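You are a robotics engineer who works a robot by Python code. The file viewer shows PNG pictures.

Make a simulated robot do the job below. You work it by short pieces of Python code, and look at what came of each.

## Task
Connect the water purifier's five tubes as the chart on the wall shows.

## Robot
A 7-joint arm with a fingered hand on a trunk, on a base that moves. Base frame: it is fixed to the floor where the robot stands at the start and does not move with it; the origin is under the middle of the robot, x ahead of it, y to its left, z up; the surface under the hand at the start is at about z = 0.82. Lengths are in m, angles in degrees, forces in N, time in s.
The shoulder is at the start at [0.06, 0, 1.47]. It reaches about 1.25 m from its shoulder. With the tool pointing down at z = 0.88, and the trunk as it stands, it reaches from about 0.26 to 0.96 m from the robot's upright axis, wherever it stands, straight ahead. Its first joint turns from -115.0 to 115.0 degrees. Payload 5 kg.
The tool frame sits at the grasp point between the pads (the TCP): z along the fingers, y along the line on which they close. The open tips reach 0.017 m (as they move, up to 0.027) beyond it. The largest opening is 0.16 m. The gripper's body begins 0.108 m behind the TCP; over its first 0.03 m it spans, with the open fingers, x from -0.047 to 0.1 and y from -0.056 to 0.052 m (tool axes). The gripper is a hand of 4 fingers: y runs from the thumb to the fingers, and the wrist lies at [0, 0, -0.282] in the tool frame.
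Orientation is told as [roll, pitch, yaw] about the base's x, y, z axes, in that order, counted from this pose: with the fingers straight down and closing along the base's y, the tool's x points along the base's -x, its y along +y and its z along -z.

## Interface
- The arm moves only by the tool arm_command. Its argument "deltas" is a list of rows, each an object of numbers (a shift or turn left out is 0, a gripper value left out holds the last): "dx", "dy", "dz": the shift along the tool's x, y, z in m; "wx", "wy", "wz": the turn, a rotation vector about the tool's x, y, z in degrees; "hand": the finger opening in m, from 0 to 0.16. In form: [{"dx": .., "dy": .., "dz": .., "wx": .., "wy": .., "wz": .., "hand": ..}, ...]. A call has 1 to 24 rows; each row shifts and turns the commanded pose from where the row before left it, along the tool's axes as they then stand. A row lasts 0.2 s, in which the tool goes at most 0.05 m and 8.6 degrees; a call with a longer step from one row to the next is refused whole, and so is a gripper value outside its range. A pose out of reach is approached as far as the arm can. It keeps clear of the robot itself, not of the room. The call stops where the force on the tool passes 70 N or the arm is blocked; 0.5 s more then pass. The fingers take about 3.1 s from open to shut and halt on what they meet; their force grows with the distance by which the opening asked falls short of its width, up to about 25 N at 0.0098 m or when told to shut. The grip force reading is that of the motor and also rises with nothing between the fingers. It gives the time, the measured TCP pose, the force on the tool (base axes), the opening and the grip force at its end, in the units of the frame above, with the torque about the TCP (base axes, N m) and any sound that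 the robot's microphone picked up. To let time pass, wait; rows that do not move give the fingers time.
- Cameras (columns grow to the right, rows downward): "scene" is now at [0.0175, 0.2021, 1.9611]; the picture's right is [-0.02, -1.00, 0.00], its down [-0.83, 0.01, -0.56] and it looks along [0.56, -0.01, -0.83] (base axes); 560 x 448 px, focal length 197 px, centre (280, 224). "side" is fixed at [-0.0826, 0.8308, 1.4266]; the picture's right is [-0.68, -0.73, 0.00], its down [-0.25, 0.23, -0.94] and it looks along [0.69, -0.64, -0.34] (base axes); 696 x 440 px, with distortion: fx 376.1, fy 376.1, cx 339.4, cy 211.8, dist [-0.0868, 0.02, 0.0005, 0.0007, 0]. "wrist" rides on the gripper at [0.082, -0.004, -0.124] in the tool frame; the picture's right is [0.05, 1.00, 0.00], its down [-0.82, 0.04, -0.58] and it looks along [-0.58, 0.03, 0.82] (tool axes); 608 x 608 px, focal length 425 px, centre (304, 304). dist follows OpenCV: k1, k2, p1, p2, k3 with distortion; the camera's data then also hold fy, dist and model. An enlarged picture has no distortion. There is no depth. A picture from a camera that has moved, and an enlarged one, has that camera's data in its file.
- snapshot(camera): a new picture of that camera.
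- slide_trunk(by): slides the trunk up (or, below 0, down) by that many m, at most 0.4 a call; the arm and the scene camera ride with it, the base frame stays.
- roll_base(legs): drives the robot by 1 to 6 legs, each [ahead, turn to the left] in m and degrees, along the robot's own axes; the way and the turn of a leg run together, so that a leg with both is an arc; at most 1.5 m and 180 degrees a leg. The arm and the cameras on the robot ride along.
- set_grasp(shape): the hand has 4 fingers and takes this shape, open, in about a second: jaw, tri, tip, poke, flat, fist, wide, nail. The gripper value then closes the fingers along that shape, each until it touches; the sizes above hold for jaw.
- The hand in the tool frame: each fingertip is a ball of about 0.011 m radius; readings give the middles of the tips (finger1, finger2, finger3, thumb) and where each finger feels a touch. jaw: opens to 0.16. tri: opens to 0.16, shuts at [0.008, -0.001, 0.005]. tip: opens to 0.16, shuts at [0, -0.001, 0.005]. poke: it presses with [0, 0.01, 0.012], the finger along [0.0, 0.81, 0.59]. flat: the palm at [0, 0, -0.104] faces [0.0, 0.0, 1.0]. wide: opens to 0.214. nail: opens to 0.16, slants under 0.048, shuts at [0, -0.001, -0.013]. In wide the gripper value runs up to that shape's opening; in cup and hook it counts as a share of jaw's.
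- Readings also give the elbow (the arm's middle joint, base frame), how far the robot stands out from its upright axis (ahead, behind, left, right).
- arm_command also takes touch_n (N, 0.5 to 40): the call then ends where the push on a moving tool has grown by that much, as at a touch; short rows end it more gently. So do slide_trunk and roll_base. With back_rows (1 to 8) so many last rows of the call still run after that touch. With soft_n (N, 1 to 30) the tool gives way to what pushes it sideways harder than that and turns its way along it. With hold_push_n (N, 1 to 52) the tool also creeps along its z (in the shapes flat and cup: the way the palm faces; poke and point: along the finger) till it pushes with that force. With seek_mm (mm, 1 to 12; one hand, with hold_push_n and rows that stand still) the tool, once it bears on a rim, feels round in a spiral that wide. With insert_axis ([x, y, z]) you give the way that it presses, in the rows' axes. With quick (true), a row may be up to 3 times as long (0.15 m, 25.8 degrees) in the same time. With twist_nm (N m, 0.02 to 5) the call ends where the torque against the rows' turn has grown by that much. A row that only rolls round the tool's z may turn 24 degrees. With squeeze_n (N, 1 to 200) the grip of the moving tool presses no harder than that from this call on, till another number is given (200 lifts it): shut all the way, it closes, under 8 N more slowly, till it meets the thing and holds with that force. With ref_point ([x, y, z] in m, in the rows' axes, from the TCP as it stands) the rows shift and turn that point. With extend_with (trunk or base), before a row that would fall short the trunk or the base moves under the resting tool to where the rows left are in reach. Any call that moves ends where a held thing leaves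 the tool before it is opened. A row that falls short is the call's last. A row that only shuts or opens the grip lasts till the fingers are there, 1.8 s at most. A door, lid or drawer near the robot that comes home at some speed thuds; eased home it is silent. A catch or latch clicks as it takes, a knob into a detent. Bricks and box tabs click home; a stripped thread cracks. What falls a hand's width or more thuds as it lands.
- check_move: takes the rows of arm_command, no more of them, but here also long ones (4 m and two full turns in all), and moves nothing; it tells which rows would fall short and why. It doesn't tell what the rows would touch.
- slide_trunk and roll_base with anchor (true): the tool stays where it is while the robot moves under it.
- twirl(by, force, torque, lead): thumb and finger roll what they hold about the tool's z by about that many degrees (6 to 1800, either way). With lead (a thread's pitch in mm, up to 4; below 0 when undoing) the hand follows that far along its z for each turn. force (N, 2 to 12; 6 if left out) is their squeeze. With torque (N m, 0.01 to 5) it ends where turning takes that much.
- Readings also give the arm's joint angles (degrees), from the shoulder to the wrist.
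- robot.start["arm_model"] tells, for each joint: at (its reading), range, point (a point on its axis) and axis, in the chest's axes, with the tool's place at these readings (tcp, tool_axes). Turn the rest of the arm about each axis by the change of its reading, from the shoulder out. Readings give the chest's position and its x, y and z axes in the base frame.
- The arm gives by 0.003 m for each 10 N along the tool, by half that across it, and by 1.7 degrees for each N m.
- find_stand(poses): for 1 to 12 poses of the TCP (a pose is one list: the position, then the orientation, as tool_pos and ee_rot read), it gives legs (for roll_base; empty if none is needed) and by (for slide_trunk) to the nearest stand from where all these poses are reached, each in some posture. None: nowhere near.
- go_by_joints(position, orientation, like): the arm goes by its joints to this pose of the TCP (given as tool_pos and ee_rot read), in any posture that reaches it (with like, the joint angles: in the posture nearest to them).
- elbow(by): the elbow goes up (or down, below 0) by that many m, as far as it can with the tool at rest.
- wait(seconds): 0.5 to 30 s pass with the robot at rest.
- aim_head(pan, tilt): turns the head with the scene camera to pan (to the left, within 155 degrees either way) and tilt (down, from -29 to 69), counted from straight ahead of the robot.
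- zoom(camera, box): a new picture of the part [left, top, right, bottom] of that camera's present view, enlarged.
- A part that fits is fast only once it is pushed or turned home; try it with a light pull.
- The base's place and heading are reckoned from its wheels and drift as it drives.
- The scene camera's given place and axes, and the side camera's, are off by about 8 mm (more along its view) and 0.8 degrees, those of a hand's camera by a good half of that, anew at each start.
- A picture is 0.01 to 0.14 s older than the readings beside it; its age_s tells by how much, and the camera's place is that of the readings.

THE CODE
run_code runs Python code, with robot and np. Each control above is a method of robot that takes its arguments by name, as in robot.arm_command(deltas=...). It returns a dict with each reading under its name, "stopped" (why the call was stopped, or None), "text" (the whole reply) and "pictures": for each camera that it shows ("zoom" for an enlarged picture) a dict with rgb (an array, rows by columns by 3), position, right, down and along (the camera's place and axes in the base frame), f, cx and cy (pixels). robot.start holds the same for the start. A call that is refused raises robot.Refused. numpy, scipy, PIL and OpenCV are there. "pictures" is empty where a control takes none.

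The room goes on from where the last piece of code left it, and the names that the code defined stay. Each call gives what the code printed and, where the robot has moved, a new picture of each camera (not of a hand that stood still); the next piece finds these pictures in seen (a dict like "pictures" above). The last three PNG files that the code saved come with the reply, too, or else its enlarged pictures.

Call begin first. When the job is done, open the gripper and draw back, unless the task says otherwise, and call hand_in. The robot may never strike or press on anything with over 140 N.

Request:
begin()

```text
The code runs in /workdir/runs/start0.
clock: 0.0
tool_pos: [0.5986, 0.2234, 1.4894]
ee_rot: [0.0, 0.0, -0.1]
wrist_force: [-0.2, -0.1, -0.9]
wrist_torque: [0.0, 0.01, 0.02]
gripper_width: 0.1599
finger_force: 0.0
shape: jaw
fingertips: [[0.0302, 0.0898, 0.007], [-0.0003, 0.0898, 0.0063], [-0.0295, 0.0896, 0.0068], [-0.0001, -0.092, 0.0038]]
joint angles: [-11.8, 13.2, 12.4, 104.7, -3.2, 62.4, -64.6]
elbow: [0.2117, 0.0375, 1.9466]
trunk travel left (down, up): [-0.825, 0.165]
robot x, y, heading: [-0.0038, 0.0, -0.1]
stands out: [0.661, 0.31, 0.35, 0.35]
chest position: [0.0003, -0.0003, 1.4705]
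chest axes: [[1.0, 0.0, -0.0001], [0.0, 1.0, -0.0002], [0.0001, 0.0002, 1.0]]
head pan, tilt: [-1.0, 55.6]
at 0 s; pictures: scene, wrist, side
```

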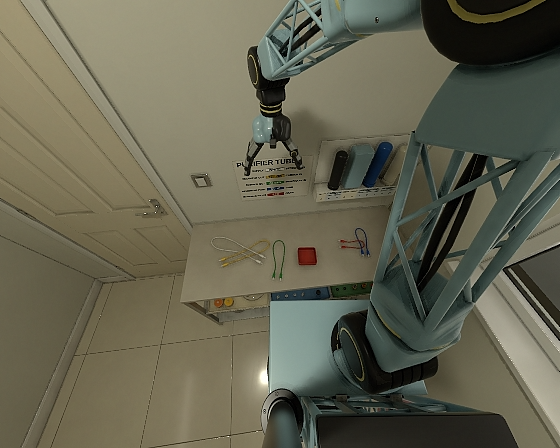

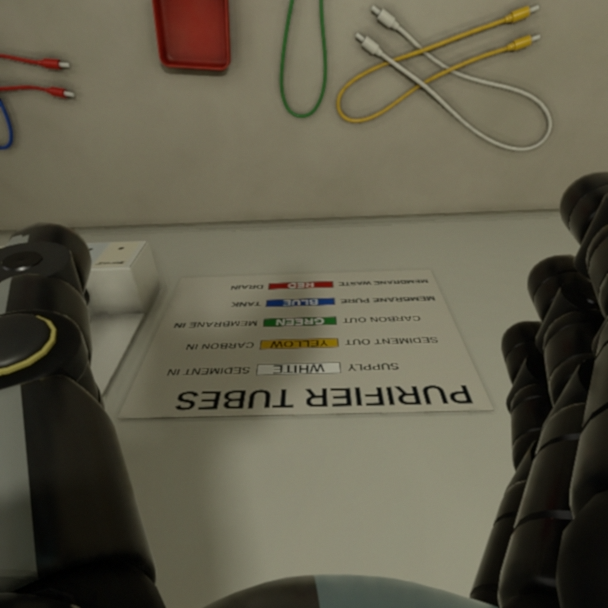

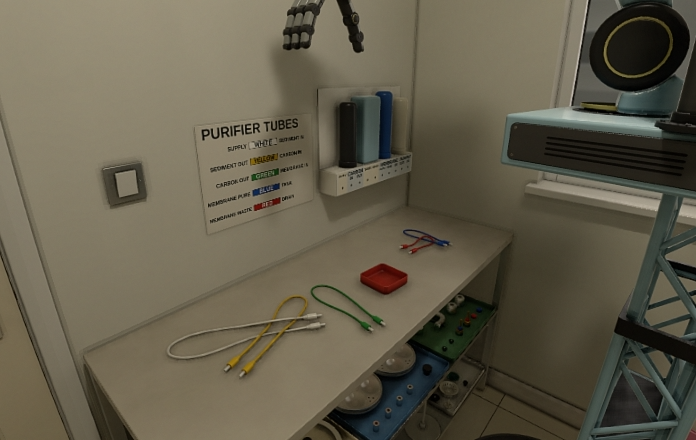

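```python
import numpy as np, json
from PIL import Image
def save(p,name):
    Image.fromarray(np.asarray(p['rgb']).astype(np.uint8)).save(name)
print(robot.start.keys())
print(robot.start['arm_model'])
for k,v in robot.start['pictures'].items():
    print(k,{a:b for a,b in v.items() if a!='rgb'})
z=robot.zoom(camera='side',box=[190,100,330,240]); save(z['pictures']['zoom'],'a.png')
z=robot.zoom(camera='side',box=[310,120,420,210]); save(z['pictures']['zoom'],'b.png')
z=robot.zoom(camera='scene',box=[305,125,415,215]); save(z['pictures']['zoom'],'c.png')
print({a:b for a,b in z['pictures']['zoom'].items() if a!='rgb'}, z['pictures']['zoom']['rgb'].shape)
```

```text
dict_keys(['stopped', 'text', 'clock', 'tool_pos', 'ee_rot', 'wrist_force', 'wrist_torque', 'gripper_width', 'finger_force', 'shape', 'fingertips', 'joint angles', 'elbow', 'trunk travel left (down, up)', 'robot x, y, heading', 'stands out', 'chest position', 'chest axes', 'head pan, tilt', 'pictures', 'arm_model'])
{'at': [-11.84, 13.23, 12.37, 104.71, -3.16, 62.39, -64.64], 'range': [[-112.0, 112.0], [-18.0, 155.0], [-147.0, 147.0], [2.0, 147.0], [-164.0, 164.0], [-115.0, 115.0], [-172.0, 172.0]], 'point': [[0.0599, -0.0002, -0.0999], [0.0599, -0.0002, 0.0001], [0.0935, 0.0068, 0.1459], [0.21, 0.0406, 0.4764], [0.3472, 0.103, 0.4463], [0.5981, 0.222, 0.3011], [0.5981, 0.222, 0.2311]], 'axis': [[0.0001, 0.0002, -1.0], [-0.2052, 0.9787, 0.0001], [0.224, 0.0468, 0.9735], [-0.4046, 0.9132, 0.0492], [0.8007, 0.3797, -0.4633], [-0.4284, 0.9036, 0.0003], [0.0001, 0.0003, -1.0]], 'slides': [False, False, False, False, False, False, False], 'tcp': [0.5981, 0.2221, 0.0194], 'tool_axes': [[-1.0, -0.0001, -0.0001], [-0.0001, 1.0, 0.0003], [0.0001, 0.0003, -1.0]]}
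scene {'position': array([0.0175, 0.2021, 1.9611]), 'right': array([-1.830e-02, -9.998e-01,  2.000e-04]), 'down': array([-0.8251,  0.015 , -0.5647]), 'along': array([ 0.5646, -0.0104, -0.8253]), 'f': 196.9, 'cx': 280.0, 'cy': 224.0, 'age_s': 0.02}
wrist {'position': array([0.5153, 0.2192, 1.6129]), 'right': array([-0.0507,  0.9988, -0.0011]), 'down': array([0.8141, 0.0419, 0.5793]), 'along': array([ 0.5785,  0.0285, -0.8152]), 'f': 425.3, 'cx': 304.0, 'cy': 304.0, 'age_s': 0.032}
side {'position': array([-0.0826,  0.8308,  1.4266]), 'right': array([-0.6814, -0.7319,  0.    ]), 'down': array([-0.2473,  0.2302, -0.9412]), 'along': array([ 0.6889, -0.6413, -0.3378]), 'f': 376.1, 'cx': 339.4, 'cy': 211.8, 'fy': 376.1, 'dist': array([-0.0868,  0.02  ,  0.0005,  0.0007,  0.    ]), 'model': 'radial', 'age_s': 0.063}
{'position': array([0.0175, 0.2021, 1.9611]), 'right': array([-1.830e-02, -9.998e-01,  2.000e-04]), 'down': array([-0.8251,  0.015 , -0.5647]), 'along': array([ 0.5646, -0.0104, -0.8253]), 'f': 979.9, 'cx': -118.2, 'cy': 492.8, 'age_s': 0.02} (448, 560, 3)
at 0 s; pictures: a.png, b.png, c.png
```

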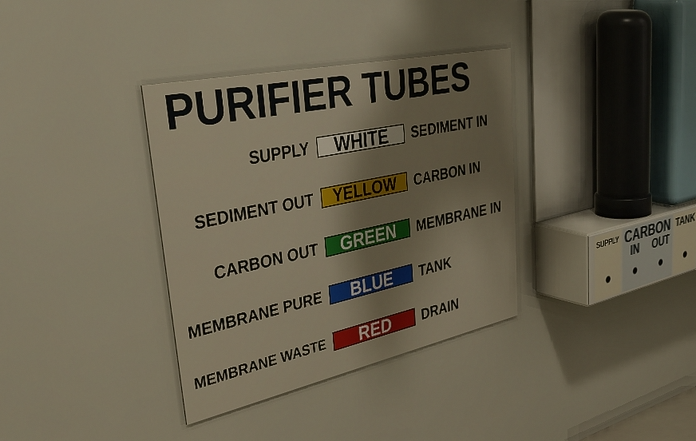

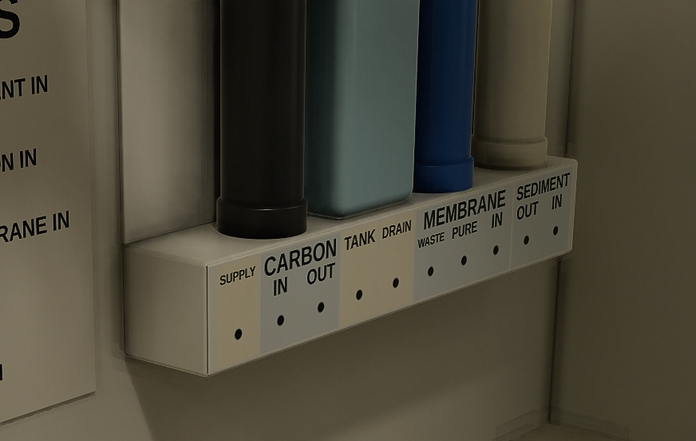

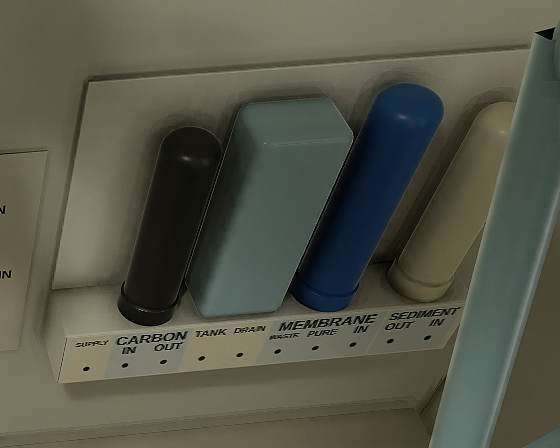

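```python
z=robot.zoom(camera='wrist',box=[320,0,570,170]); save(z['pictures']['zoom'],'a.png')
z=robot.zoom(camera='scene',box=[200,215,300,295]); save(z['pictures']['zoom'],'b.png')
z=robot.zoom(camera='scene',box=[290,205,390,285]); save(z['pictures']['zoom'],'c.png')
```

```text
at 0 s; pictures: a.png, b.png, c.png
```

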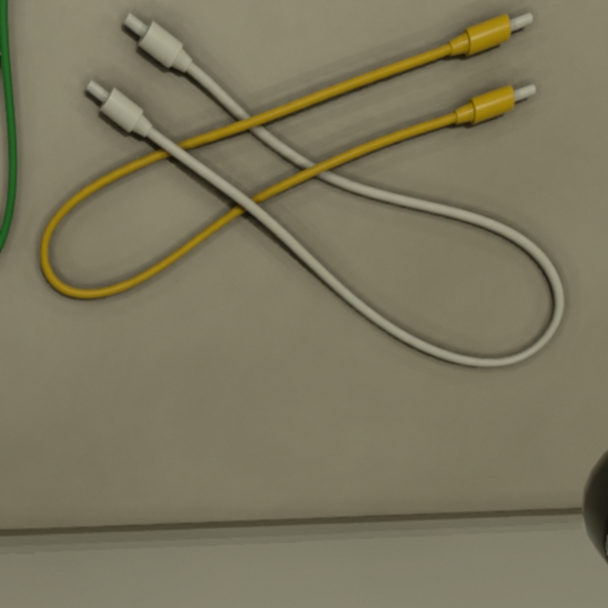

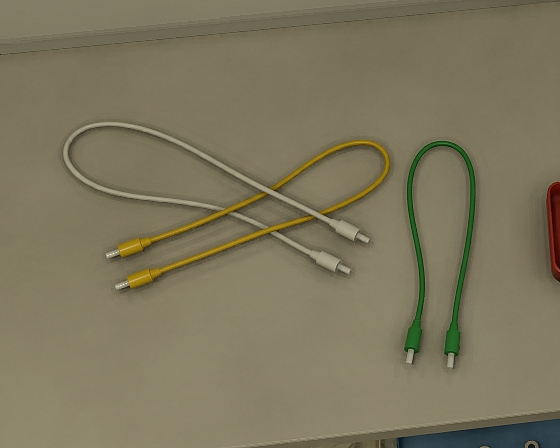

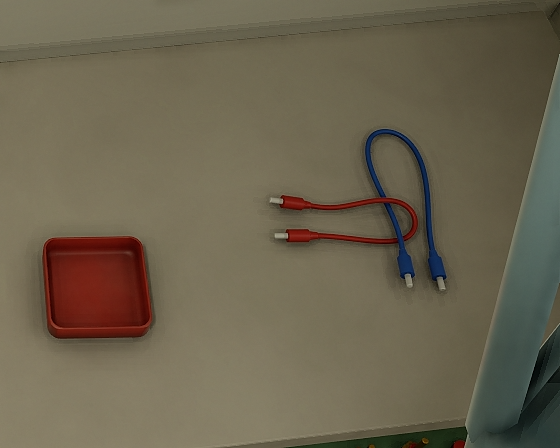

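```python
import time, cv2
from scipy.spatial.transform import Rotation as Rot
np.set_printoptions(precision=4,suppress=True,linewidth=160)
def ray(c,u,v):
    if 'dist' in c and c.get('dist') is not None:
        K=np.array([[c['f'],0,c['cx']],[0,c.get('fy',c['f']),c['cy']],[0,0,1]])
        x,y=cv2.undistortPoints(np.array([[[u,v]]],float),K,np.array(c['dist']))[0,0]
    else:
        x=(u-c['cx'])/c['f']; y=(v-c['cy'])/c['f']
    d=np.array(c['along'])+x*np.array(c['right'])+y*np.array(c['down'])
    return np.array(c['position']),d/np.linalg.norm(d)
def onz(c,u,v,z):
    o,d=ray(c,u,v); return o+d*(z-o[2])/d[2]
def tri(obs):
    A=np.zeros((3,3));b=np.zeros(3);R=[]
    for c,u,v in obs:
        o,d=ray(c,u,v);M=np.eye(3)-np.outer(d,d);A+=M;b+=M@o;R.append((o,M))
    p=np.linalg.solve(A,b)
    return p,np.array([np.linalg.norm(M@(p-o)) for o,M in R])
def proj(c,p):
    q=np.array(p)-c['position'];z=q@c['along']
    return np.array([c['cx']+c['f']*(q@c['right'])/z,c['cy']+c['f']*(q@c['down'])/z])
def zoom(cam,box):
    return robot.zoom(camera=cam,box=[float(b) for b in box])['pictures']['zoom']
zs=zoom('side',[310,120,420,210]); zc=zoom('scene',[305,125,415,215])
ps=[(238,334),(281,320),(321,307),(359,295),(395,283),(430,271),(464,261),(496,250),(526,240),(556,230)]
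pc=[(86,369),(125,365),(163,361),(202,358),(240,355),(277,351),(315,347),(353,344),(390,341),(427,337)]
for a,b in zip(ps,pc): print(tri([(zs,*a),(zc,*b)]))
z1=zoom('scene',[200,215,300,295]); z2=zoom('scene',[290,205,390,285]); zw=zoom('wrist',[320,0,570,170])
for n,a,b in [('w1',(347,231),(122,111)),('w2',(328,262),(161,45)),('y1',(131,247),(492,104)),('y2',(141,279),(488,34))]:
    print(n,tri([(z1,*a),(zw,*b)]),onz(z1,*a,0.828))
for n,c,a in [('g1',z1,(413,338)),('g2',z1,(452,342)),('r1',z2,(293,203)),('r2',z2,(298,235)),('b1',z2,(405,265)),('b2',z2,(437,268)),('tray',z2,(97,285)),('back',z2,(280,35)),('front',z2,(400,433)),('backL',z1,(100,50)),('frontL',z1,(400,427)),('corner',z2,(548,12))]:
    print(n,onz(c,*a,0.828))
```

```text
(array([ 0.8376, -0.0588,  1.0494]), array([0.0144, 0.0144]))
(array([ 0.8432, -0.1084,  1.0495]), array([0.0143, 0.0143]))
(array([ 0.8488, -0.157 ,  1.0495]), array([0.0142, 0.0142]))
(array([ 0.8545, -0.2069,  1.0487]), array([0.0149, 0.0149]))
(array([ 0.8593, -0.2555,  1.0487]), array([0.0155, 0.0155]))
(array([ 0.8638, -0.3031,  1.0499]), array([0.0152, 0.0152]))
(array([ 0.87  , -0.3534,  1.0491]), array([0.0148, 0.0148]))
(array([ 0.8744, -0.4024,  1.0497]), array([0.0154, 0.0154]))
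(array([ 0.8789, -0.4505,  1.0499]), array([0.0159, 0.0159]))
(array([ 0.8836, -0.4991,  1.0509]), array([0.0154, 0.0154]))
w1 (array([0.5674, 0.3193, 0.7944]), array([0.0109, 0.0109])) [0.5497 0.3054 0.828 ]
w2 (array([0.529 , 0.3394, 0.7958]), array([0.0109, 0.0109])) [0.5129 0.325  0.828 ]
y1 (array([0.5478, 0.5606, 0.8107]), array([0.011, 0.011])) [0.5347 0.5444 0.828 ]
y2 (array([0.5105, 0.5456, 0.8073]), array([0.0116, 0.0116])) [0.4967 0.5281 0.828 ]
g1 [0.4252 0.2315 0.828 ]
g2 [0.4201 0.1904 0.828 ]
r1 [ 0.6477 -0.2197  0.828 ]
r2 [ 0.6056 -0.2171  0.828 ]
b1 [ 0.5653 -0.3308  0.828 ]
b2 [ 0.5609 -0.3661  0.828 ]
tray [0.547  0.0207 0.828 ]
back [ 0.8974 -0.2521  0.828 ]
front [ 0.3744 -0.2768  0.828 ]
backL [0.8011 0.6212 0.828 ]
frontL [0.333  0.2447 0.828 ]
corner [ 0.9295 -0.614   0.828 ]
at 0 s; pictures: 010_zoom.png, 011_zoom.png, 012_zoom.png
```

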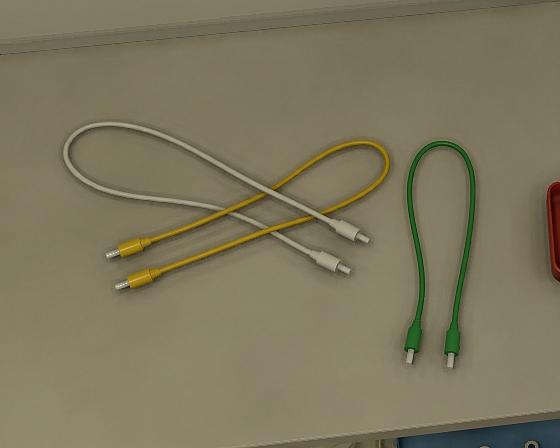

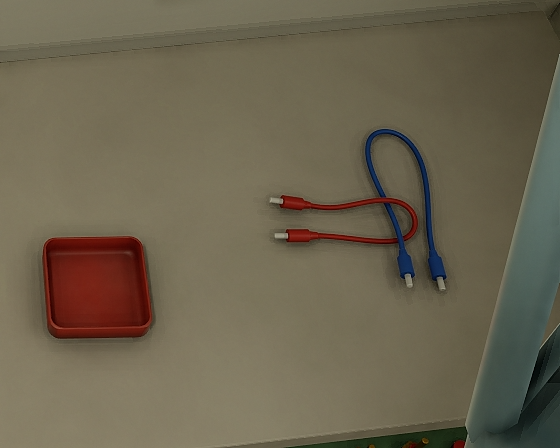

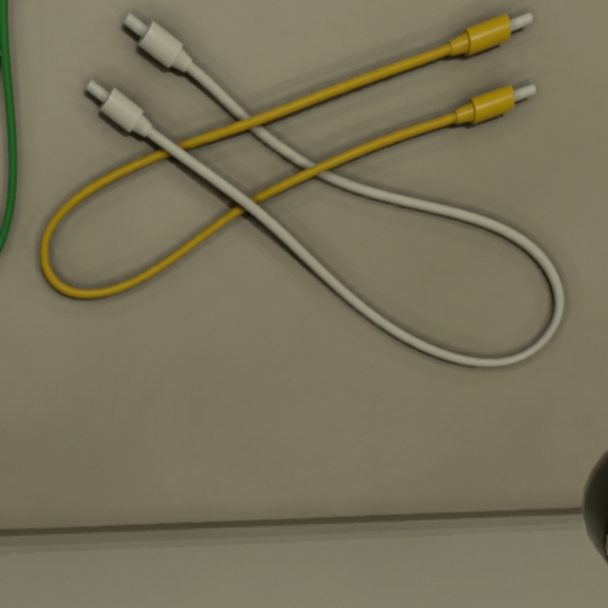

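```python
R0=np.diag([-1.,1.,-1.])
def e2R(e): return Rot.from_euler('xyz',e,degrees=True).as_matrix()@R0
def R2e(R): return Rot.from_matrix(R@R0).as_euler('xyz',degrees=True)
S={'r':robot.start}
def upd(r):
    S['r']=r; return r
def pose():
    r=S['r']; return np.array(r['tool_pos'],float),e2R(r['ee_rot'])
def brief(r=None):
    r=r or S['r']
    print('t',r['clock'],'pos',r['tool_pos'],'rot',r['ee_rot'],'F',r['wrist_force'],'T',r['wrist_torque'],'w',r['gripper_width'],'ff',r['finger_force'],'stop',r['stopped'])
    print('   q',r['joint angles'],'elbow',r['elbow'])
r=upd(robot.set_grasp(shape='tri')); print(r['text']); print(r)
```

```text
clock: 0.9
tool_pos: [0.5986, 0.2234, 1.4894]
ee_rot: [0.0, 0.0, -0.1]
wrist_force: [-0.1, -0.1, 0.6]
wrist_torque: [-0.03, -0.03, 0.01]
gripper_width: 0.1599
finger_force: 0.1
shape: tri
fingertips: [[0.0302, 0.0898, 0.007], [-0.0003, 0.0898, 0.0063], [-0.0299, 0.1218, -0.0134], [-0.0001, -0.0936, 0.0036]]
joint angles: [-11.8, 13.2, 12.4, 104.7, -3.2, 62.4, -64.6]
elbow: [0.2117, 0.0375, 1.9466]
trunk travel left (down, up): [-0.825, 0.165]
robot x, y, heading: [-0.0038, 0.0, -0.1]
stands out: [0.661, 0.31, 0.36, 0.35]
chest position: [0.0003, -0.0003, 1.4705]
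chest axes: [[1.0, 0.0, -0.0001], [0.0, 1.0, -0.0001], [0.0001, 0.0001, 1.0]]
head pan, tilt: [-1.0, 55.6]
{'stopped': None, 'text': 'clock: 0.9\ntool_pos: [0.5986, 0.2234, 1.4894]\nee_rot: [0.0, 0.0, -0.1]\nwrist_force: [-0.1, -0.1, 0.6]\nwrist_torque: [-0.03, -0.03, 0.01]\ngripper_width: 0.1599\nfinger_force: 0.1\nshape: tri\nfingertips: [[0.0302, 0.0898, 0.007], [-0.0003, 0.0898, 0.0063], [-0.0299, 0.1218, -0.0134], [-0.0001, -0.0936, 0.0036]]\njoint angles: [-11.8, 13.2, 12.4, 104.7, -3.2, 62.4, -64.6]\nelbow: [0.2117, 0.0375, 1.9466]\ntrunk travel left (down, up): [-0.825, 0.165]\nrobot x, y, heading: [-0.0038, 0.0, -0.1]\nstands out: [0.661, 0.31, 0.36, 0.35]\nchest position: [0.0003, -0.0003, 1.4705]\nchest axes: [[1.0, 0.0, -0.0001], [0.0, 1.0, -0.0001], [0.0001, 0.0001, 1.0]]\nhead pan, tilt: [-1.0, 55.6]', 'clock': 0.9, 'tool_pos': [0.5986, 0.2234, 1.4894], 'ee_rot': [0.0, 0.0, -0.1], 'wrist_force': [-0.1, -0.1, 0.6], 'wrist_torque': [-0.03, -0.03, 0.01], 'gripper_width': 0.1599, 'finger_force': 0.1, 'shape': 'tri', 'fingertips': [[0.0302, 0.0898, 0.007], [-0.0003, 0.0898, 0.0063], [-0.0299, 0.1218, -0.0134], [-0.0001, -0.0936, 0.0036]], 'joint angles': [-11.8, 13.2, 12.4, 104.7, -3.2, 62.4, -64.6], 'elbow': [0.2117, 0.0375, 1.9466], 'trunk travel left (down, up)': [-0.825, 0.165], 'robot x, y, heading': [-0.0038, 0.0, -0.1], 'stands out': [0.661, 0.31, 0.36, 0.35], 'chest position': [0.0003, -0.0003, 1.4705], 'chest axes': [[1.0, 0.0, -0.0001], [0.0, 1.0, -0.0001], [0.0001, 0.0001, 1.0]], 'head pan, tilt': [-1.0, 55.6], 'pictures': {}}
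at 1 s; pictures: scene, wrist, side
```

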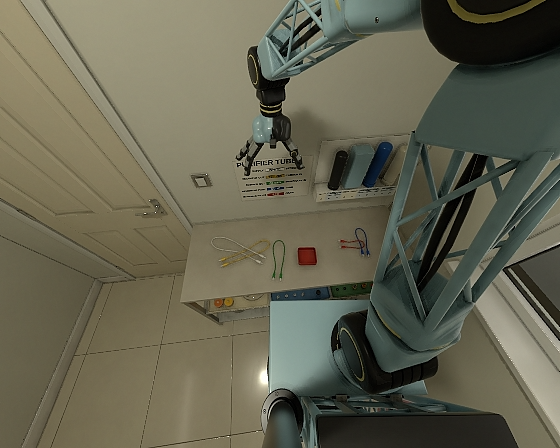

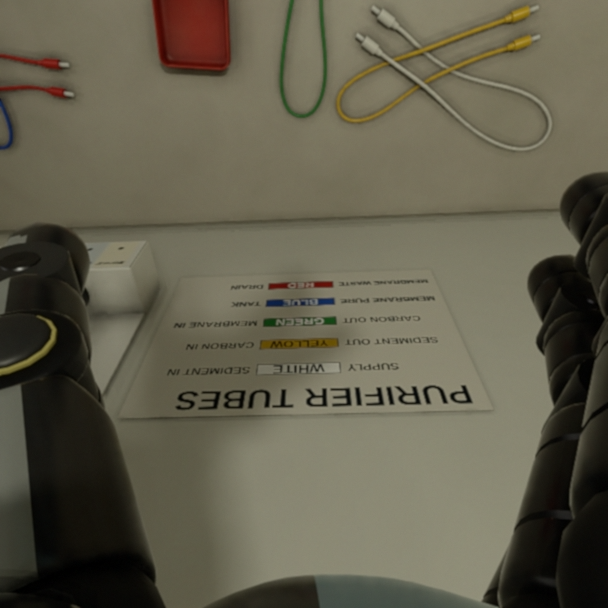

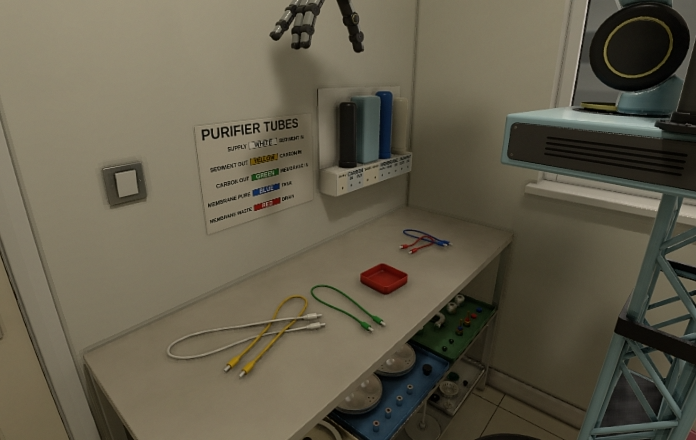

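```python
def hand(w,n=1,**kw):
    r=upd(robot.arm_command(deltas=[{'hand':w}]*n,**kw)); return r
def handto(w,**kw):
    for i in range(4):
        r=hand(w,**kw)
        if abs(r['gripper_width']-w)<0.002 or r['finger_force']>3: break
    return r
ims=[]
for sh in ['tri','tip','nail']:
    upd(robot.set_grasp(shape=sh))
    for w in [0.05,0.035,0.016,0.0]:
        r=handto(w); print(sh,w,r['gripper_width'],r['finger_force'],r['fingertips'])
        if w==0.016:
            a=r['pictures']['wrist']['rgb']; b=zoom('side',[260,0,400,90])['rgb']
            im=np.zeros((608,608+696,3),np.uint8); im[:,:608]=a; im[:b.shape[0],608:608+b.shape[1]]=b
            Image.fromarray(im).save(sh+'.png')
```

```text
tri 0.05 0.0499 0.0 [[0.0293, 0.0351, 0.0063], [-0.0003, 0.0353, 0.0065], [-0.0298, 0.1234, -0.0151], [0.0001, -0.0367, 0.0033]]
tri 0.035 0.035 0.0 [[0.0293, 0.0271, 0.006], [0.0001, 0.0267, 0.0055], [-0.0306, 0.1239, -0.014], [0.0, -0.0291, 0.0036]]
tri 0.016 0.0154 0.0 [[0.0299, 0.017, 0.0064], [0.0007, 0.0174, 0.0059], [-0.0306, 0.1239, -0.014], [0.0005, -0.0178, 0.0034]]
Traceback (most recent call last):
  File "code5", line 14, in <module>
    a=r['pictures']['wrist']['rgb']; b=zoom('side',[260,0,400,90])['rgb']
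      ~~~~~~~~~~~~~^^^^^^^^^
KeyError: 'wrist'
at 8 s; pictures: scene, wrist, side
```

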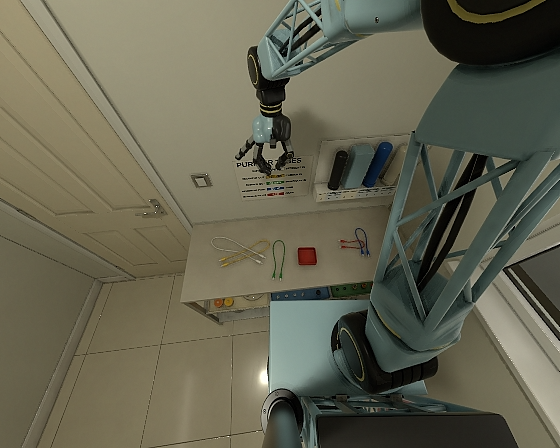

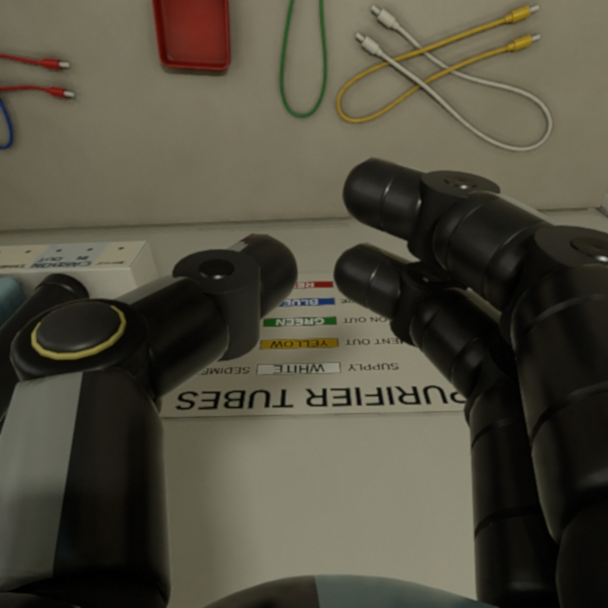

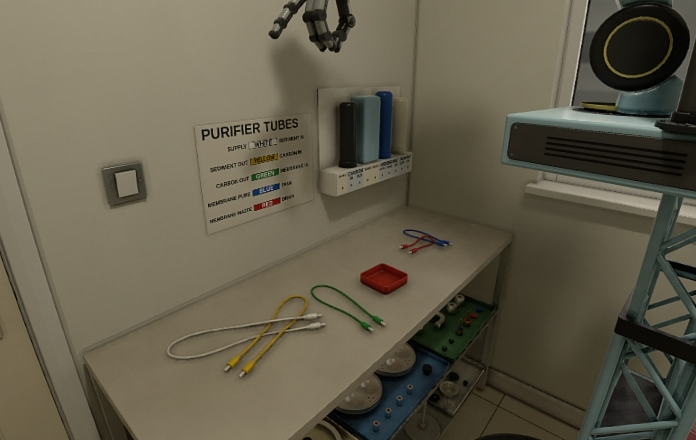

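```python
def snap(cam): return robot.snapshot(camera=cam)['pictures'][cam]
def montage(ims,name):
    H=max(i.shape[0] for i in ims); W=sum(i.shape[1] for i in ims)
    im=np.zeros((H,W,3),np.uint8);x=0
    for i in ims: im[:i.shape[0],x:x+i.shape[1]]=i; x+=i.shape[1]
    Image.fromarray(im).save(name)
for sh in ['tip','nail']:
    upd(robot.set_grasp(shape=sh))
    for w in [0.05,0.035,0.016,0.0]:
        r=handto(w); print(sh,w,r['gripper_width'],r['finger_force'],r['fingertips'])
        if w==0.016:
            montage([snap('wrist')['rgb'],zoom('side',[260,0,400,90])['rgb']],sh+'.png')
```

```text
tip 0.05 0.05 0.1 [[0.0297, 0.1245, -0.0153], [-0.0013, 0.0347, 0.0059], [-0.0301, 0.1239, -0.0141], [0.0002, -0.0392, 0.0035]]
tip 0.035 0.0359 0.0 [[0.0297, 0.1245, -0.0153], [-0.0004, 0.0278, 0.0068], [-0.03, 0.1197, -0.0095], [0.0002, -0.0312, 0.0041]]
tip 0.016 0.0162 0.1 [[0.0297, 0.1245, -0.0153], [0.0009, 0.017, 0.0061], [-0.0298, 0.124, -0.0158], [-0.0003, -0.0198, 0.0044]]
tip 0.0 0.0 25.2 [[0.0302, 0.1196, -0.0115], [0.0, 0.0078, 0.0058], [-0.0297, 0.1208, -0.0111], [-0.0002, -0.0092, 0.0038]]
nail 0.05 0.0501 0.0 [[0.0295, 0.1225, -0.0115], [0.0006, 0.0353, -0.0104], [-0.0298, 0.1247, -0.0145], [-0.0003, -0.0367, -0.0127]]
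nail 0.035 0.0364 0.1 [[0.0303, 0.1228, -0.0126], [0.0007, 0.0281, -0.0119], [-0.0301, 0.1255, -0.0152], [-0.0004, -0.0313, -0.0146]]
nail 0.016 0.016 0.0 [[0.0308, 0.123, -0.0144], [-0.001, 0.0151, -0.0135], [-0.0304, 0.1223, -0.0117], [0.0001, -0.0212, -0.0145]]
nail 0.0 0.0 24.9 [[0.0301, 0.124, -0.0142], [-0.0007, 0.0072, -0.0108], [-0.0294, 0.1202, -0.0101], [0.0005, -0.0112, -0.0144]]
at 23 s; pictures: scene, wrist, side, tip.png, nail.png
```

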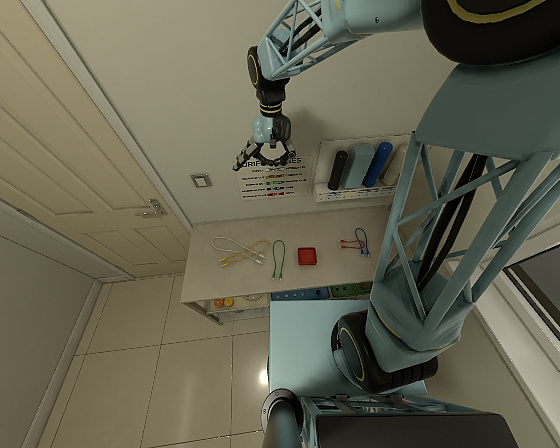

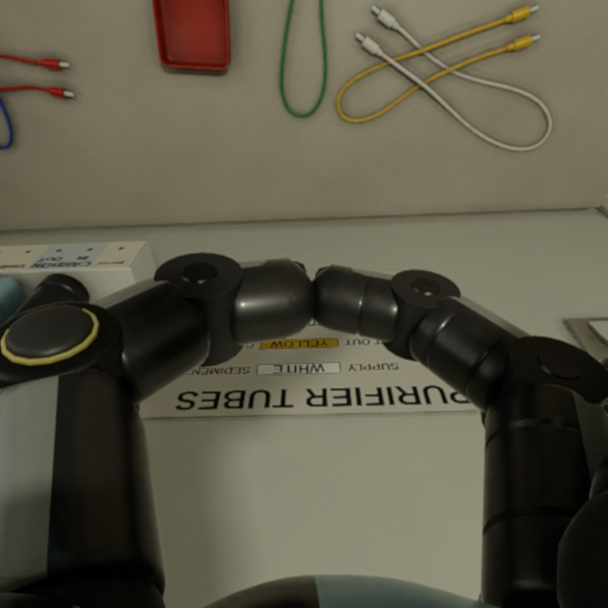

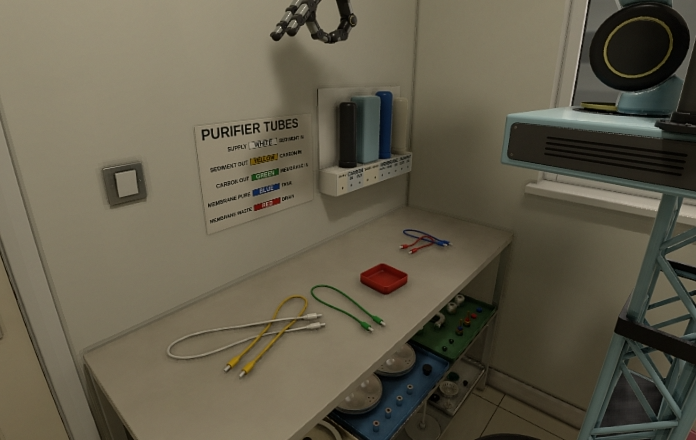

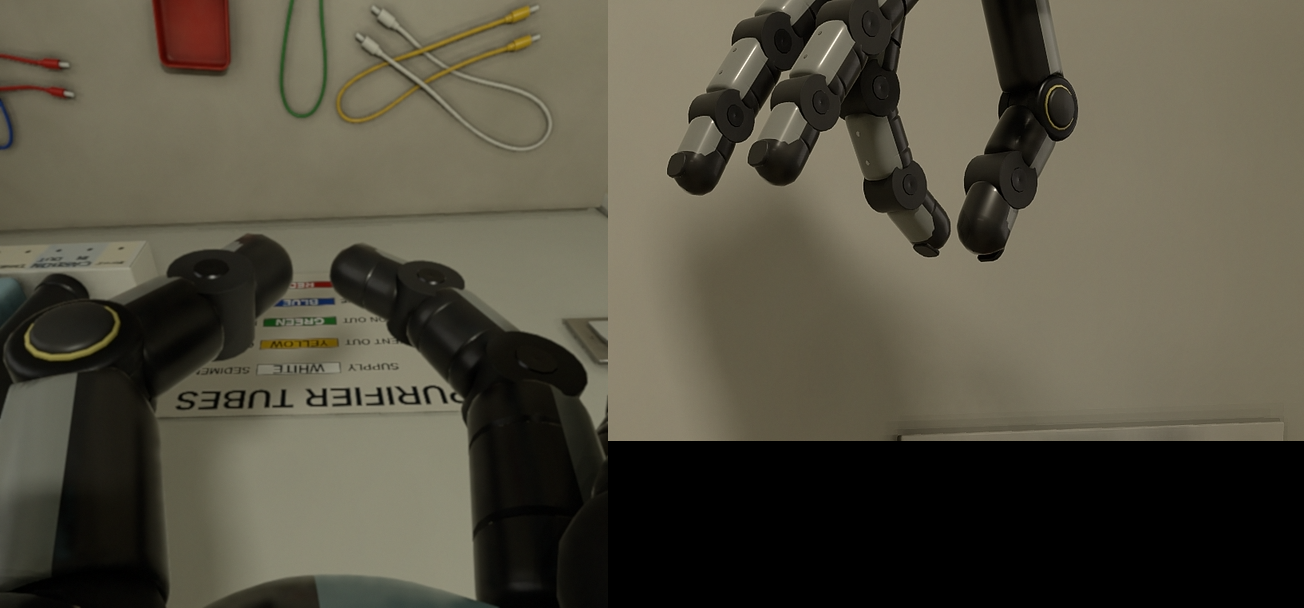

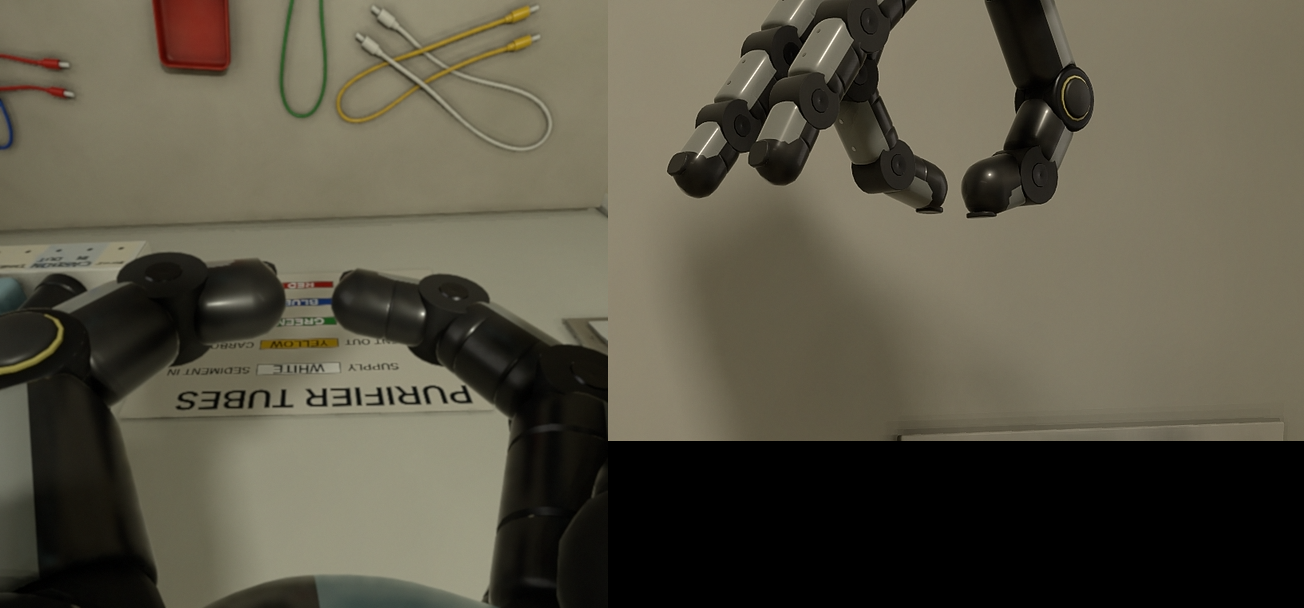

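```python
def nrm(v): v=np.array(v,float); return v/np.linalg.norm(v)
def frame(p,u,th,high=False):
    p=nrm(p);u=np.array(u,float);u=nrm(u-p*(u@p));t=np.radians(th)
    z=p*np.sin(t)-u*np.cos(t); x=-p*np.cos(t)-u*np.sin(t)
    if high: x=-x
    return np.column_stack([x,np.cross(z,x),z])
def mkrows(p0,Ra,way,step=0.04,astep=7.0):
    rows=[];p=np.array(p0,float);R=Ra.copy()
    for p1,R1 in way:
        p1=np.array(p1,float); R1=R if R1 is None else R1
        rv=Rot.from_matrix(R.T@R1).as_rotvec()
        n=int(max(1,np.ceil(np.linalg.norm(p1-p)/step),np.ceil(np.degrees(np.linalg.norm(rv))/astep)))
        dR=Rot.from_rotvec(rv/n).as_matrix(); dp=(p1-p)/n; w=np.degrees(rv/n)
        for i in range(n):
            d=R.T@dp
            rows.append(dict(dx=float(d[0]),dy=float(d[1]),dz=float(d[2]),wx=float(w[0]),wy=float(w[1]),wz=float(w[2])))
            R=R@dR
        p=p1
    return rows
def check(way):
    p,R=pose(); rows=mkrows(p,R,way,step=0.2,astep=30)
    r=robot.check_move(deltas=rows); print(r['text']); return r
def path(way,step=0.04,astep=7.0,**kw):
    p,R=pose(); rows=mkrows(p,R,way,step,astep)
    for i in range(0,len(rows),24):
        r=upd(robot.arm_command(deltas=rows[i:i+24],**kw))
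        if r['stopped']: print('STOPPED',r['stopped']); break
    return r
def go(p1,R1=None,**kw): return path([(p1,R1)],**kw)
def err(p1,R1):
    p,R=pose(); return (np.array(p1)-p)*1000, np.degrees(Rot.from_matrix(R1@R.T).as_rotvec())
N=nrm([0.995,0.104,0]); L=np.array([-N[1],N[0],0]); UP=np.array([0,0,1.])
upd(robot.set_grasp(shape='tip'))
R1=frame(N,UP,40); p1=np.array([0.66,-0.15,1.08])
check([([0.6,0.0,1.3],R1),(p1,R1)])
r=path([([0.6,0.0,1.3],R1),(p1,R1)]); brief(); print(err(p1,R1))
```

```text
every row is in reach
fingertips at the last pose, as now bent (base frame): [[0.618, -0.035, 1.069], [0.657, -0.067, 1.073], [0.664, -0.03, 1.107], [0.673, -0.237, 1.075]]
t 27.5 pos [0.6618, -0.1502, 1.0796] rot [0.2, -40.0, 6.0] F [0.1, -0.4, 0.2] T [0.02, 0.0, -0.01] w 0.1591 ff 0.1 stop None
   q [12.6, 50.9, -10.1, 129.7, -32.7, -43.9, -79.8] elbow [0.4602, -0.0955, 1.7522]
(array([-1.8,  0.2,  0.4]), array([-0.1524, -0.016 , -0.1615]))
at 28 s; pictures: scene, wrist, side
```

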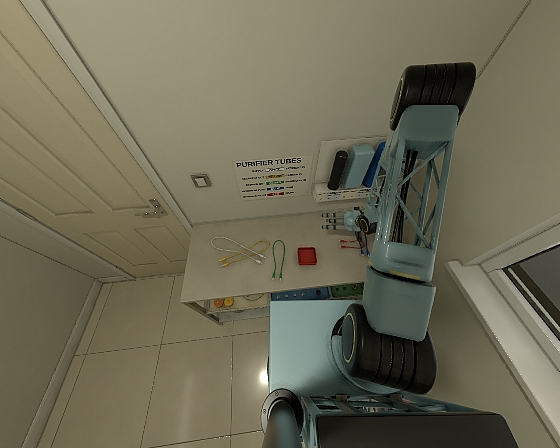

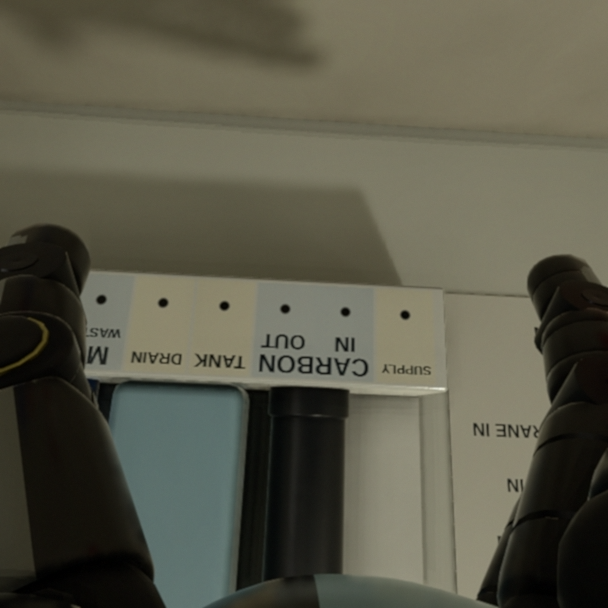

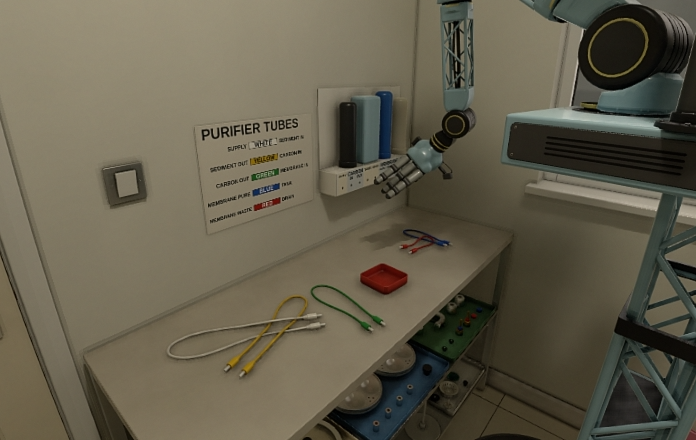

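```python
from scipy import ndimage as ndi
def rotax(ax,deg): return Rot.from_rotvec(nrm(ax)*np.radians(deg)).as_matrix()
def holes(c,thr=45):
    g=cv2.cvtColor(np.asarray(c['rgb']).astype(np.uint8),cv2.COLOR_RGB2GRAY).astype(float)
    bg=ndi.grey_closing(g,size=(31,31))
    m=(g<0.55*bg)&(bg>60)
    lab,n=ndi.label(m);out=[]
    for i,s in enumerate(ndi.find_objects(lab)):
        mm=lab[s]==i+1;a=mm.sum()
        if a<20 or a>900: continue
        ys,xs=np.nonzero(mm);C=np.cov(np.c_[xs,ys].T);ev=np.linalg.eigvalsh(C)
        if ev[0]<=0: continue
        fill=a/(4*np.pi*np.sqrt(ev[0]*ev[1]))
        if fill<0.93 or ev[1]/ev[0]>4: continue
        y0,y1,x0,x1=max(s[0].start-3,0),s[0].stop+3,max(s[1].start-3,0),s[1].stop+3
        sub=g[y0:y1,x0:x1];b=np.median(np.r_[sub[0],sub[-1],sub[:,0],sub[:,-1]]);lo=np.percentile(g[s][mm],30)
        w=np.clip((b-sub)/(b-lo),0,1);w[w<0.15]=0
        Y,X=np.mgrid[y0:y0+sub.shape[0],x0:x0+sub.shape[1]]
        out.append(((w*X).sum()/w.sum()+0.5,(w*Y).sum()/w.sum()+0.5,w.sum(),np.sqrt(ev[1])*2))
    return np.array(out)
views=[]
def grab():
    upd(robot.wait(seconds=0.5)); c=snap('wrist'); c['tool']=pose(); views.append(c); return c
c=grab(); print(holes(c))
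base=frame(N,UP,45)
poses=[([0.72,-0.2,1.07],base),
       ([0.72,-0.3,1.10],rotax(N,30)@base),
       ([0.72,-0.3,1.05],rotax(N,-35)@frame(N,UP,55)),
       ([0.72,-0.38,1.08],rotax(UP,-15)@frame(N,UP,35)),
       ([0.74,-0.33,1.06],rotax(UP,20)@frame(N,UP,50)),
       ([0.73,-0.25,1.12],frame(N,UP,15)),
       ([0.62,-0.28,1.08],frame(N,UP,45))]
for p1,R1 in poses:
    r=go(p1,R1); c=grab(); print(err(p1,R1), len(holes(c)))
montage([cv2.resize(v['rgb'],(400,400)) for v in views[:4]],'a.png');montage([cv2.resize(v['rgb'],(400,400)) for v in views[4:]],'b.png')
```

```text
[[101.2424 299.8072  67.3663   5.1294]
 [162.9688 302.9809  65.2035   5.0591]
 [224.1493 306.152   63.6068   4.8336]
 [284.827  309.3121  62.287    4.6681]
 [345.1154 312.426   60.9636   4.5367]
 [404.7738 315.5242  61.0126   4.6356]
 [331.3469 404.2849 935.5167  16.8717]]
(array([ 0.3,  2.2, -1.3]), array([0.1406, 0.0149, 0.0085])) 6
(array([2. , 0.2, 2. ]), array([-0.0723, -0.0382,  0.0601])) 8
(array([-1.8, -2.2, -0.8]), array([-0.1504,  0.0682, -0.1622])) 9
(array([-1. ,  0.1, -1.3]), array([ 0.3081, -0.1501,  0.1962])) 5
(array([1.9, 0.5, 1.8]), array([-0.2463,  0.214 ,  0.0135])) 8
(array([-1.8, -1.6, -0.9]), array([ 0.1921,  0.0203, -0.0812])) 7
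(array([ 3.1,  3.9, -1.3]), array([-0.2111, -0.0214,  0.1549])) 9
at 46 s; pictures: scene, wrist, side, a.png, b.png
```

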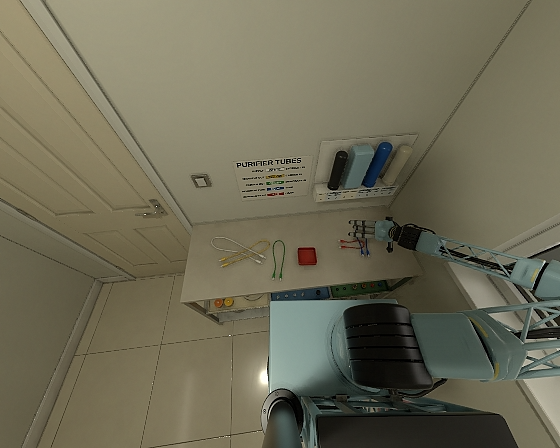

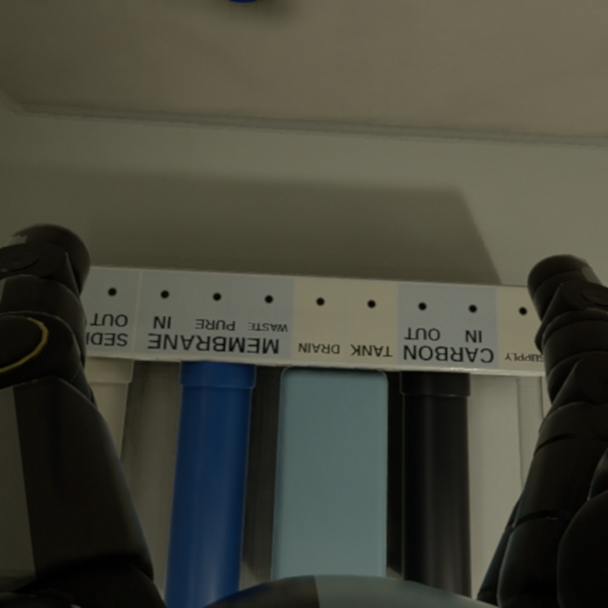

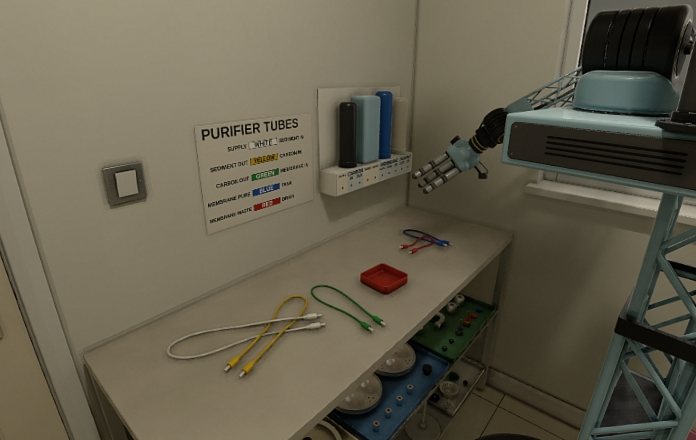

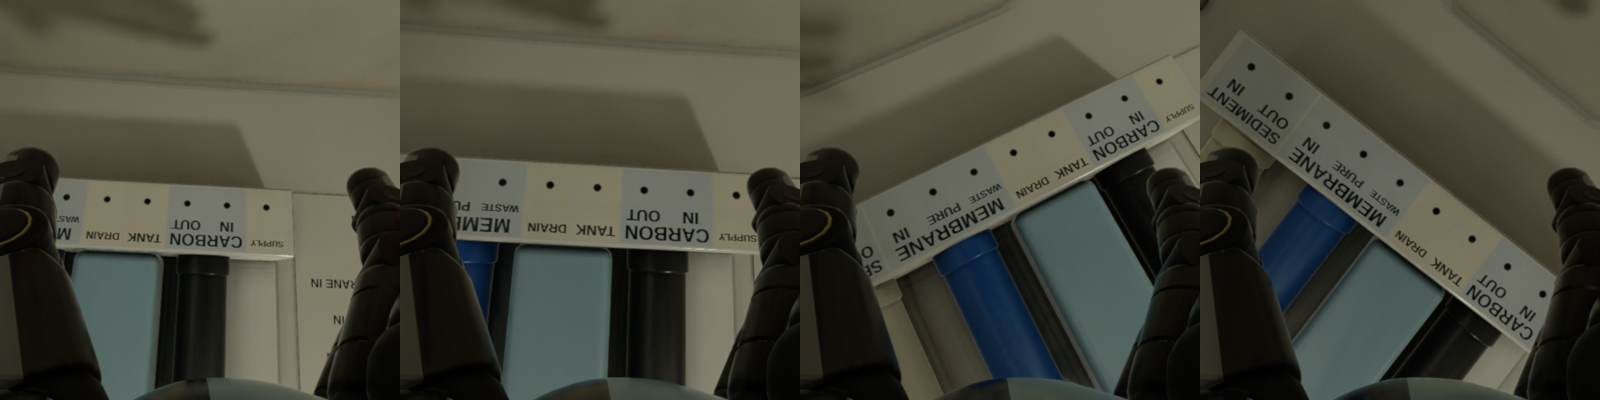

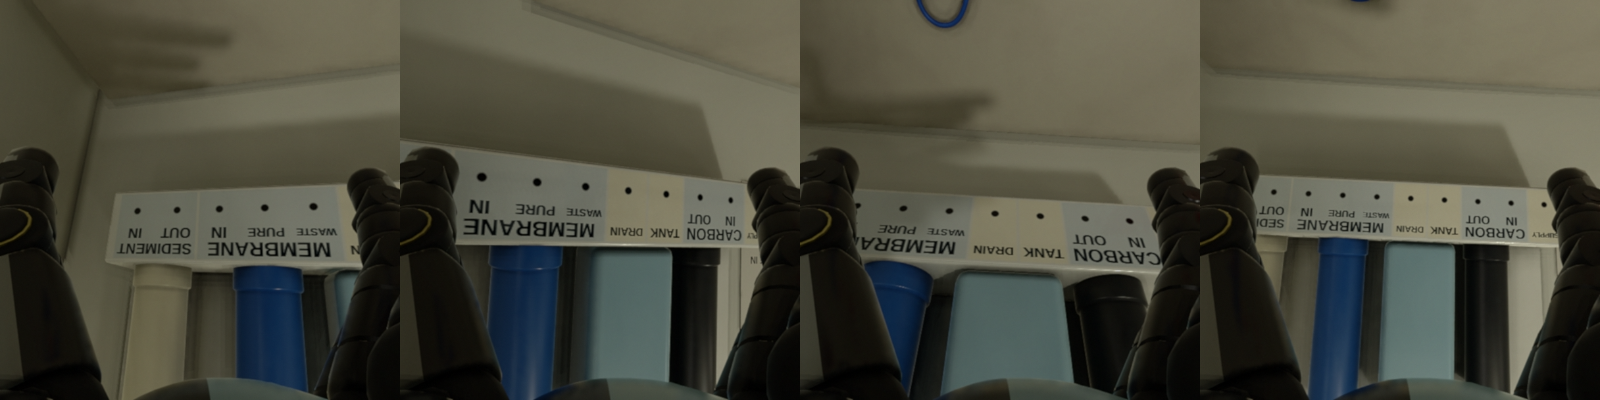

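```python
brief(); print(S['r']['text'])
from scipy.optimize import least_squares
def corr(c,x):
    c=dict(c);M=np.column_stack([c['right'],c['down'],c['along']])
    u,_,vt=np.linalg.svd(M);M=u@vt
    c['position']=np.array(c['position'])+M@x[:3];M=M@Rot.from_rotvec(x[3:6]).as_matrix()
    c['right'],c['down'],c['along']=M.T
    return c
def ports_from(y):
    d=np.array([np.sin(y[3]),-np.cos(y[3]),0]); return np.array([y[:3]+i*y[4]*d for i in range(10)])
y0=np.array([0.8376,-0.0588,1.049,0.104,0.049])
H=[holes(v) for v in views]
for v,h in zip(views,H):
    print(np.round([proj(v,p) for p in ports_from(y0)]).astype(int).tolist()); print('   ',np.round(h[:,:2]).astype(int).tolist())
```

```text
t 46.1 pos [0.6169, -0.2839, 1.0813] rot [0.3, -45.0, 5.6] F [-0.2, 0.2, -0.2] T [-0.01, -0.02, 0.0] w 0.1591 ff 0.0 stop None
   q [91.8, 80.4, 57.2, 126.9, -154.3, 26.5, -19.2] elbow [0.083, -0.4965, 1.5295]
clock: 46.1
tool_pos: [0.6169, -0.2839, 1.0813]
ee_rot: [0.3, -45.0, 5.6]
wrist_force: [-0.2, 0.2, -0.2]
mean force: [-0.18, 0.01, 0.13]
wrist_torque: [-0.01, -0.02, 0.0]
gripper_width: 0.1591
finger_force: 0.0
shape: tip
fingertips: [[0.0305, 0.1253, -0.0153], [-0.0001, 0.089, 0.0068], [-0.0301, 0.119, -0.0104], [-0.0002, -0.0918, 0.0041]]
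joint angles: [91.8, 80.4, 57.2, 126.9, -154.3, 26.5, -19.2]
elbow: [0.083, -0.4965, 1.5295]
trunk travel left (down, up): [-0.825, 0.165]
robot x, y, heading: [-0.0038, 0.0, -0.1]
stands out: [0.648, 0.31, 0.35, 0.582]
chest position: [0.0003, -0.0016, 1.4708]
chest axes: [[1.0, 0.0, -0.0001], [0.0, 1.0, 0.0002], [0.0001, -0.0002, 1.0]]
head pan, tilt: [-1.0, 55.6]
[[389, 323], [327, 321], [265, 318], [202, 316], [138, 313], [74, 310], [10, 308], [-55, 305], [-121, 302], [-188, 300]]
    [[101, 300], [163, 303], [224, 306], [285, 309], [345, 312], [405, 316], [331, 404]]
[[494, 307], [422, 303], [349, 300], [276, 297], [202, 293], [127, 290], [51, 287], [-25, 283], [-102, 280], [-180, 276]]
    [[156, 277], [228, 281], [300, 285], [371, 289], [442, 293], [511, 297]]
[[532, 133], [478, 161], [421, 189], [363, 218], [303, 248], [241, 279], [176, 312], [109, 345], [39, 380], [-33, 417]]
    [[546, 124], [493, 150], [439, 176], [383, 204], [324, 232], [264, 262], [202, 292], [138, 323]]
[[557, 490], [502, 448], [446, 405], [390, 363], [333, 319], [276, 276], [218, 231], [159, 187], [100, 142], [40, 96]]
    [[78, 102], [135, 146], [192, 191], [249, 235], [304, 278], [359, 321], [414, 363], [468, 406], [521, 447]]
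[[920, 310], [809, 313], [707, 316], [613, 319], [527, 322], [447, 324], [372, 326], [303, 329], [239, 330], [178, 332]]
    [[477, 314], [402, 316], [334, 318], [269, 319], [209, 321]]
[[532, 314], [488, 311], [439, 308], [384, 304], [323, 299], [253, 294], [173, 288], [82, 281], [-25, 273], [-152, 264]]
    [[124, 269], [209, 277], [282, 284], [347, 290], [405, 295], [456, 300], [503, 304], [474, 391]]
[[550, 346], [481, 343], [411, 339], [340, 336], [269, 333], [196, 330], [123, 326], [50, 323], [-25, 320], [-100, 316]]
    [[87, 313], [157, 317], [227, 321], [297, 325], [365, 329], [433, 332], [501, 336]]
[[509, 316], [457, 314], [405, 312], [353, 311], [300, 309], [247, 307], [194, 305], [140, 303], [86, 301], [31, 299]]
    [[112, 292], [165, 294], [217, 297], [269, 299], [320, 302], [372, 304], [422, 306], [473, 309], [523, 311]]
at 46 s; pictures: none, as the robot has not moved
```

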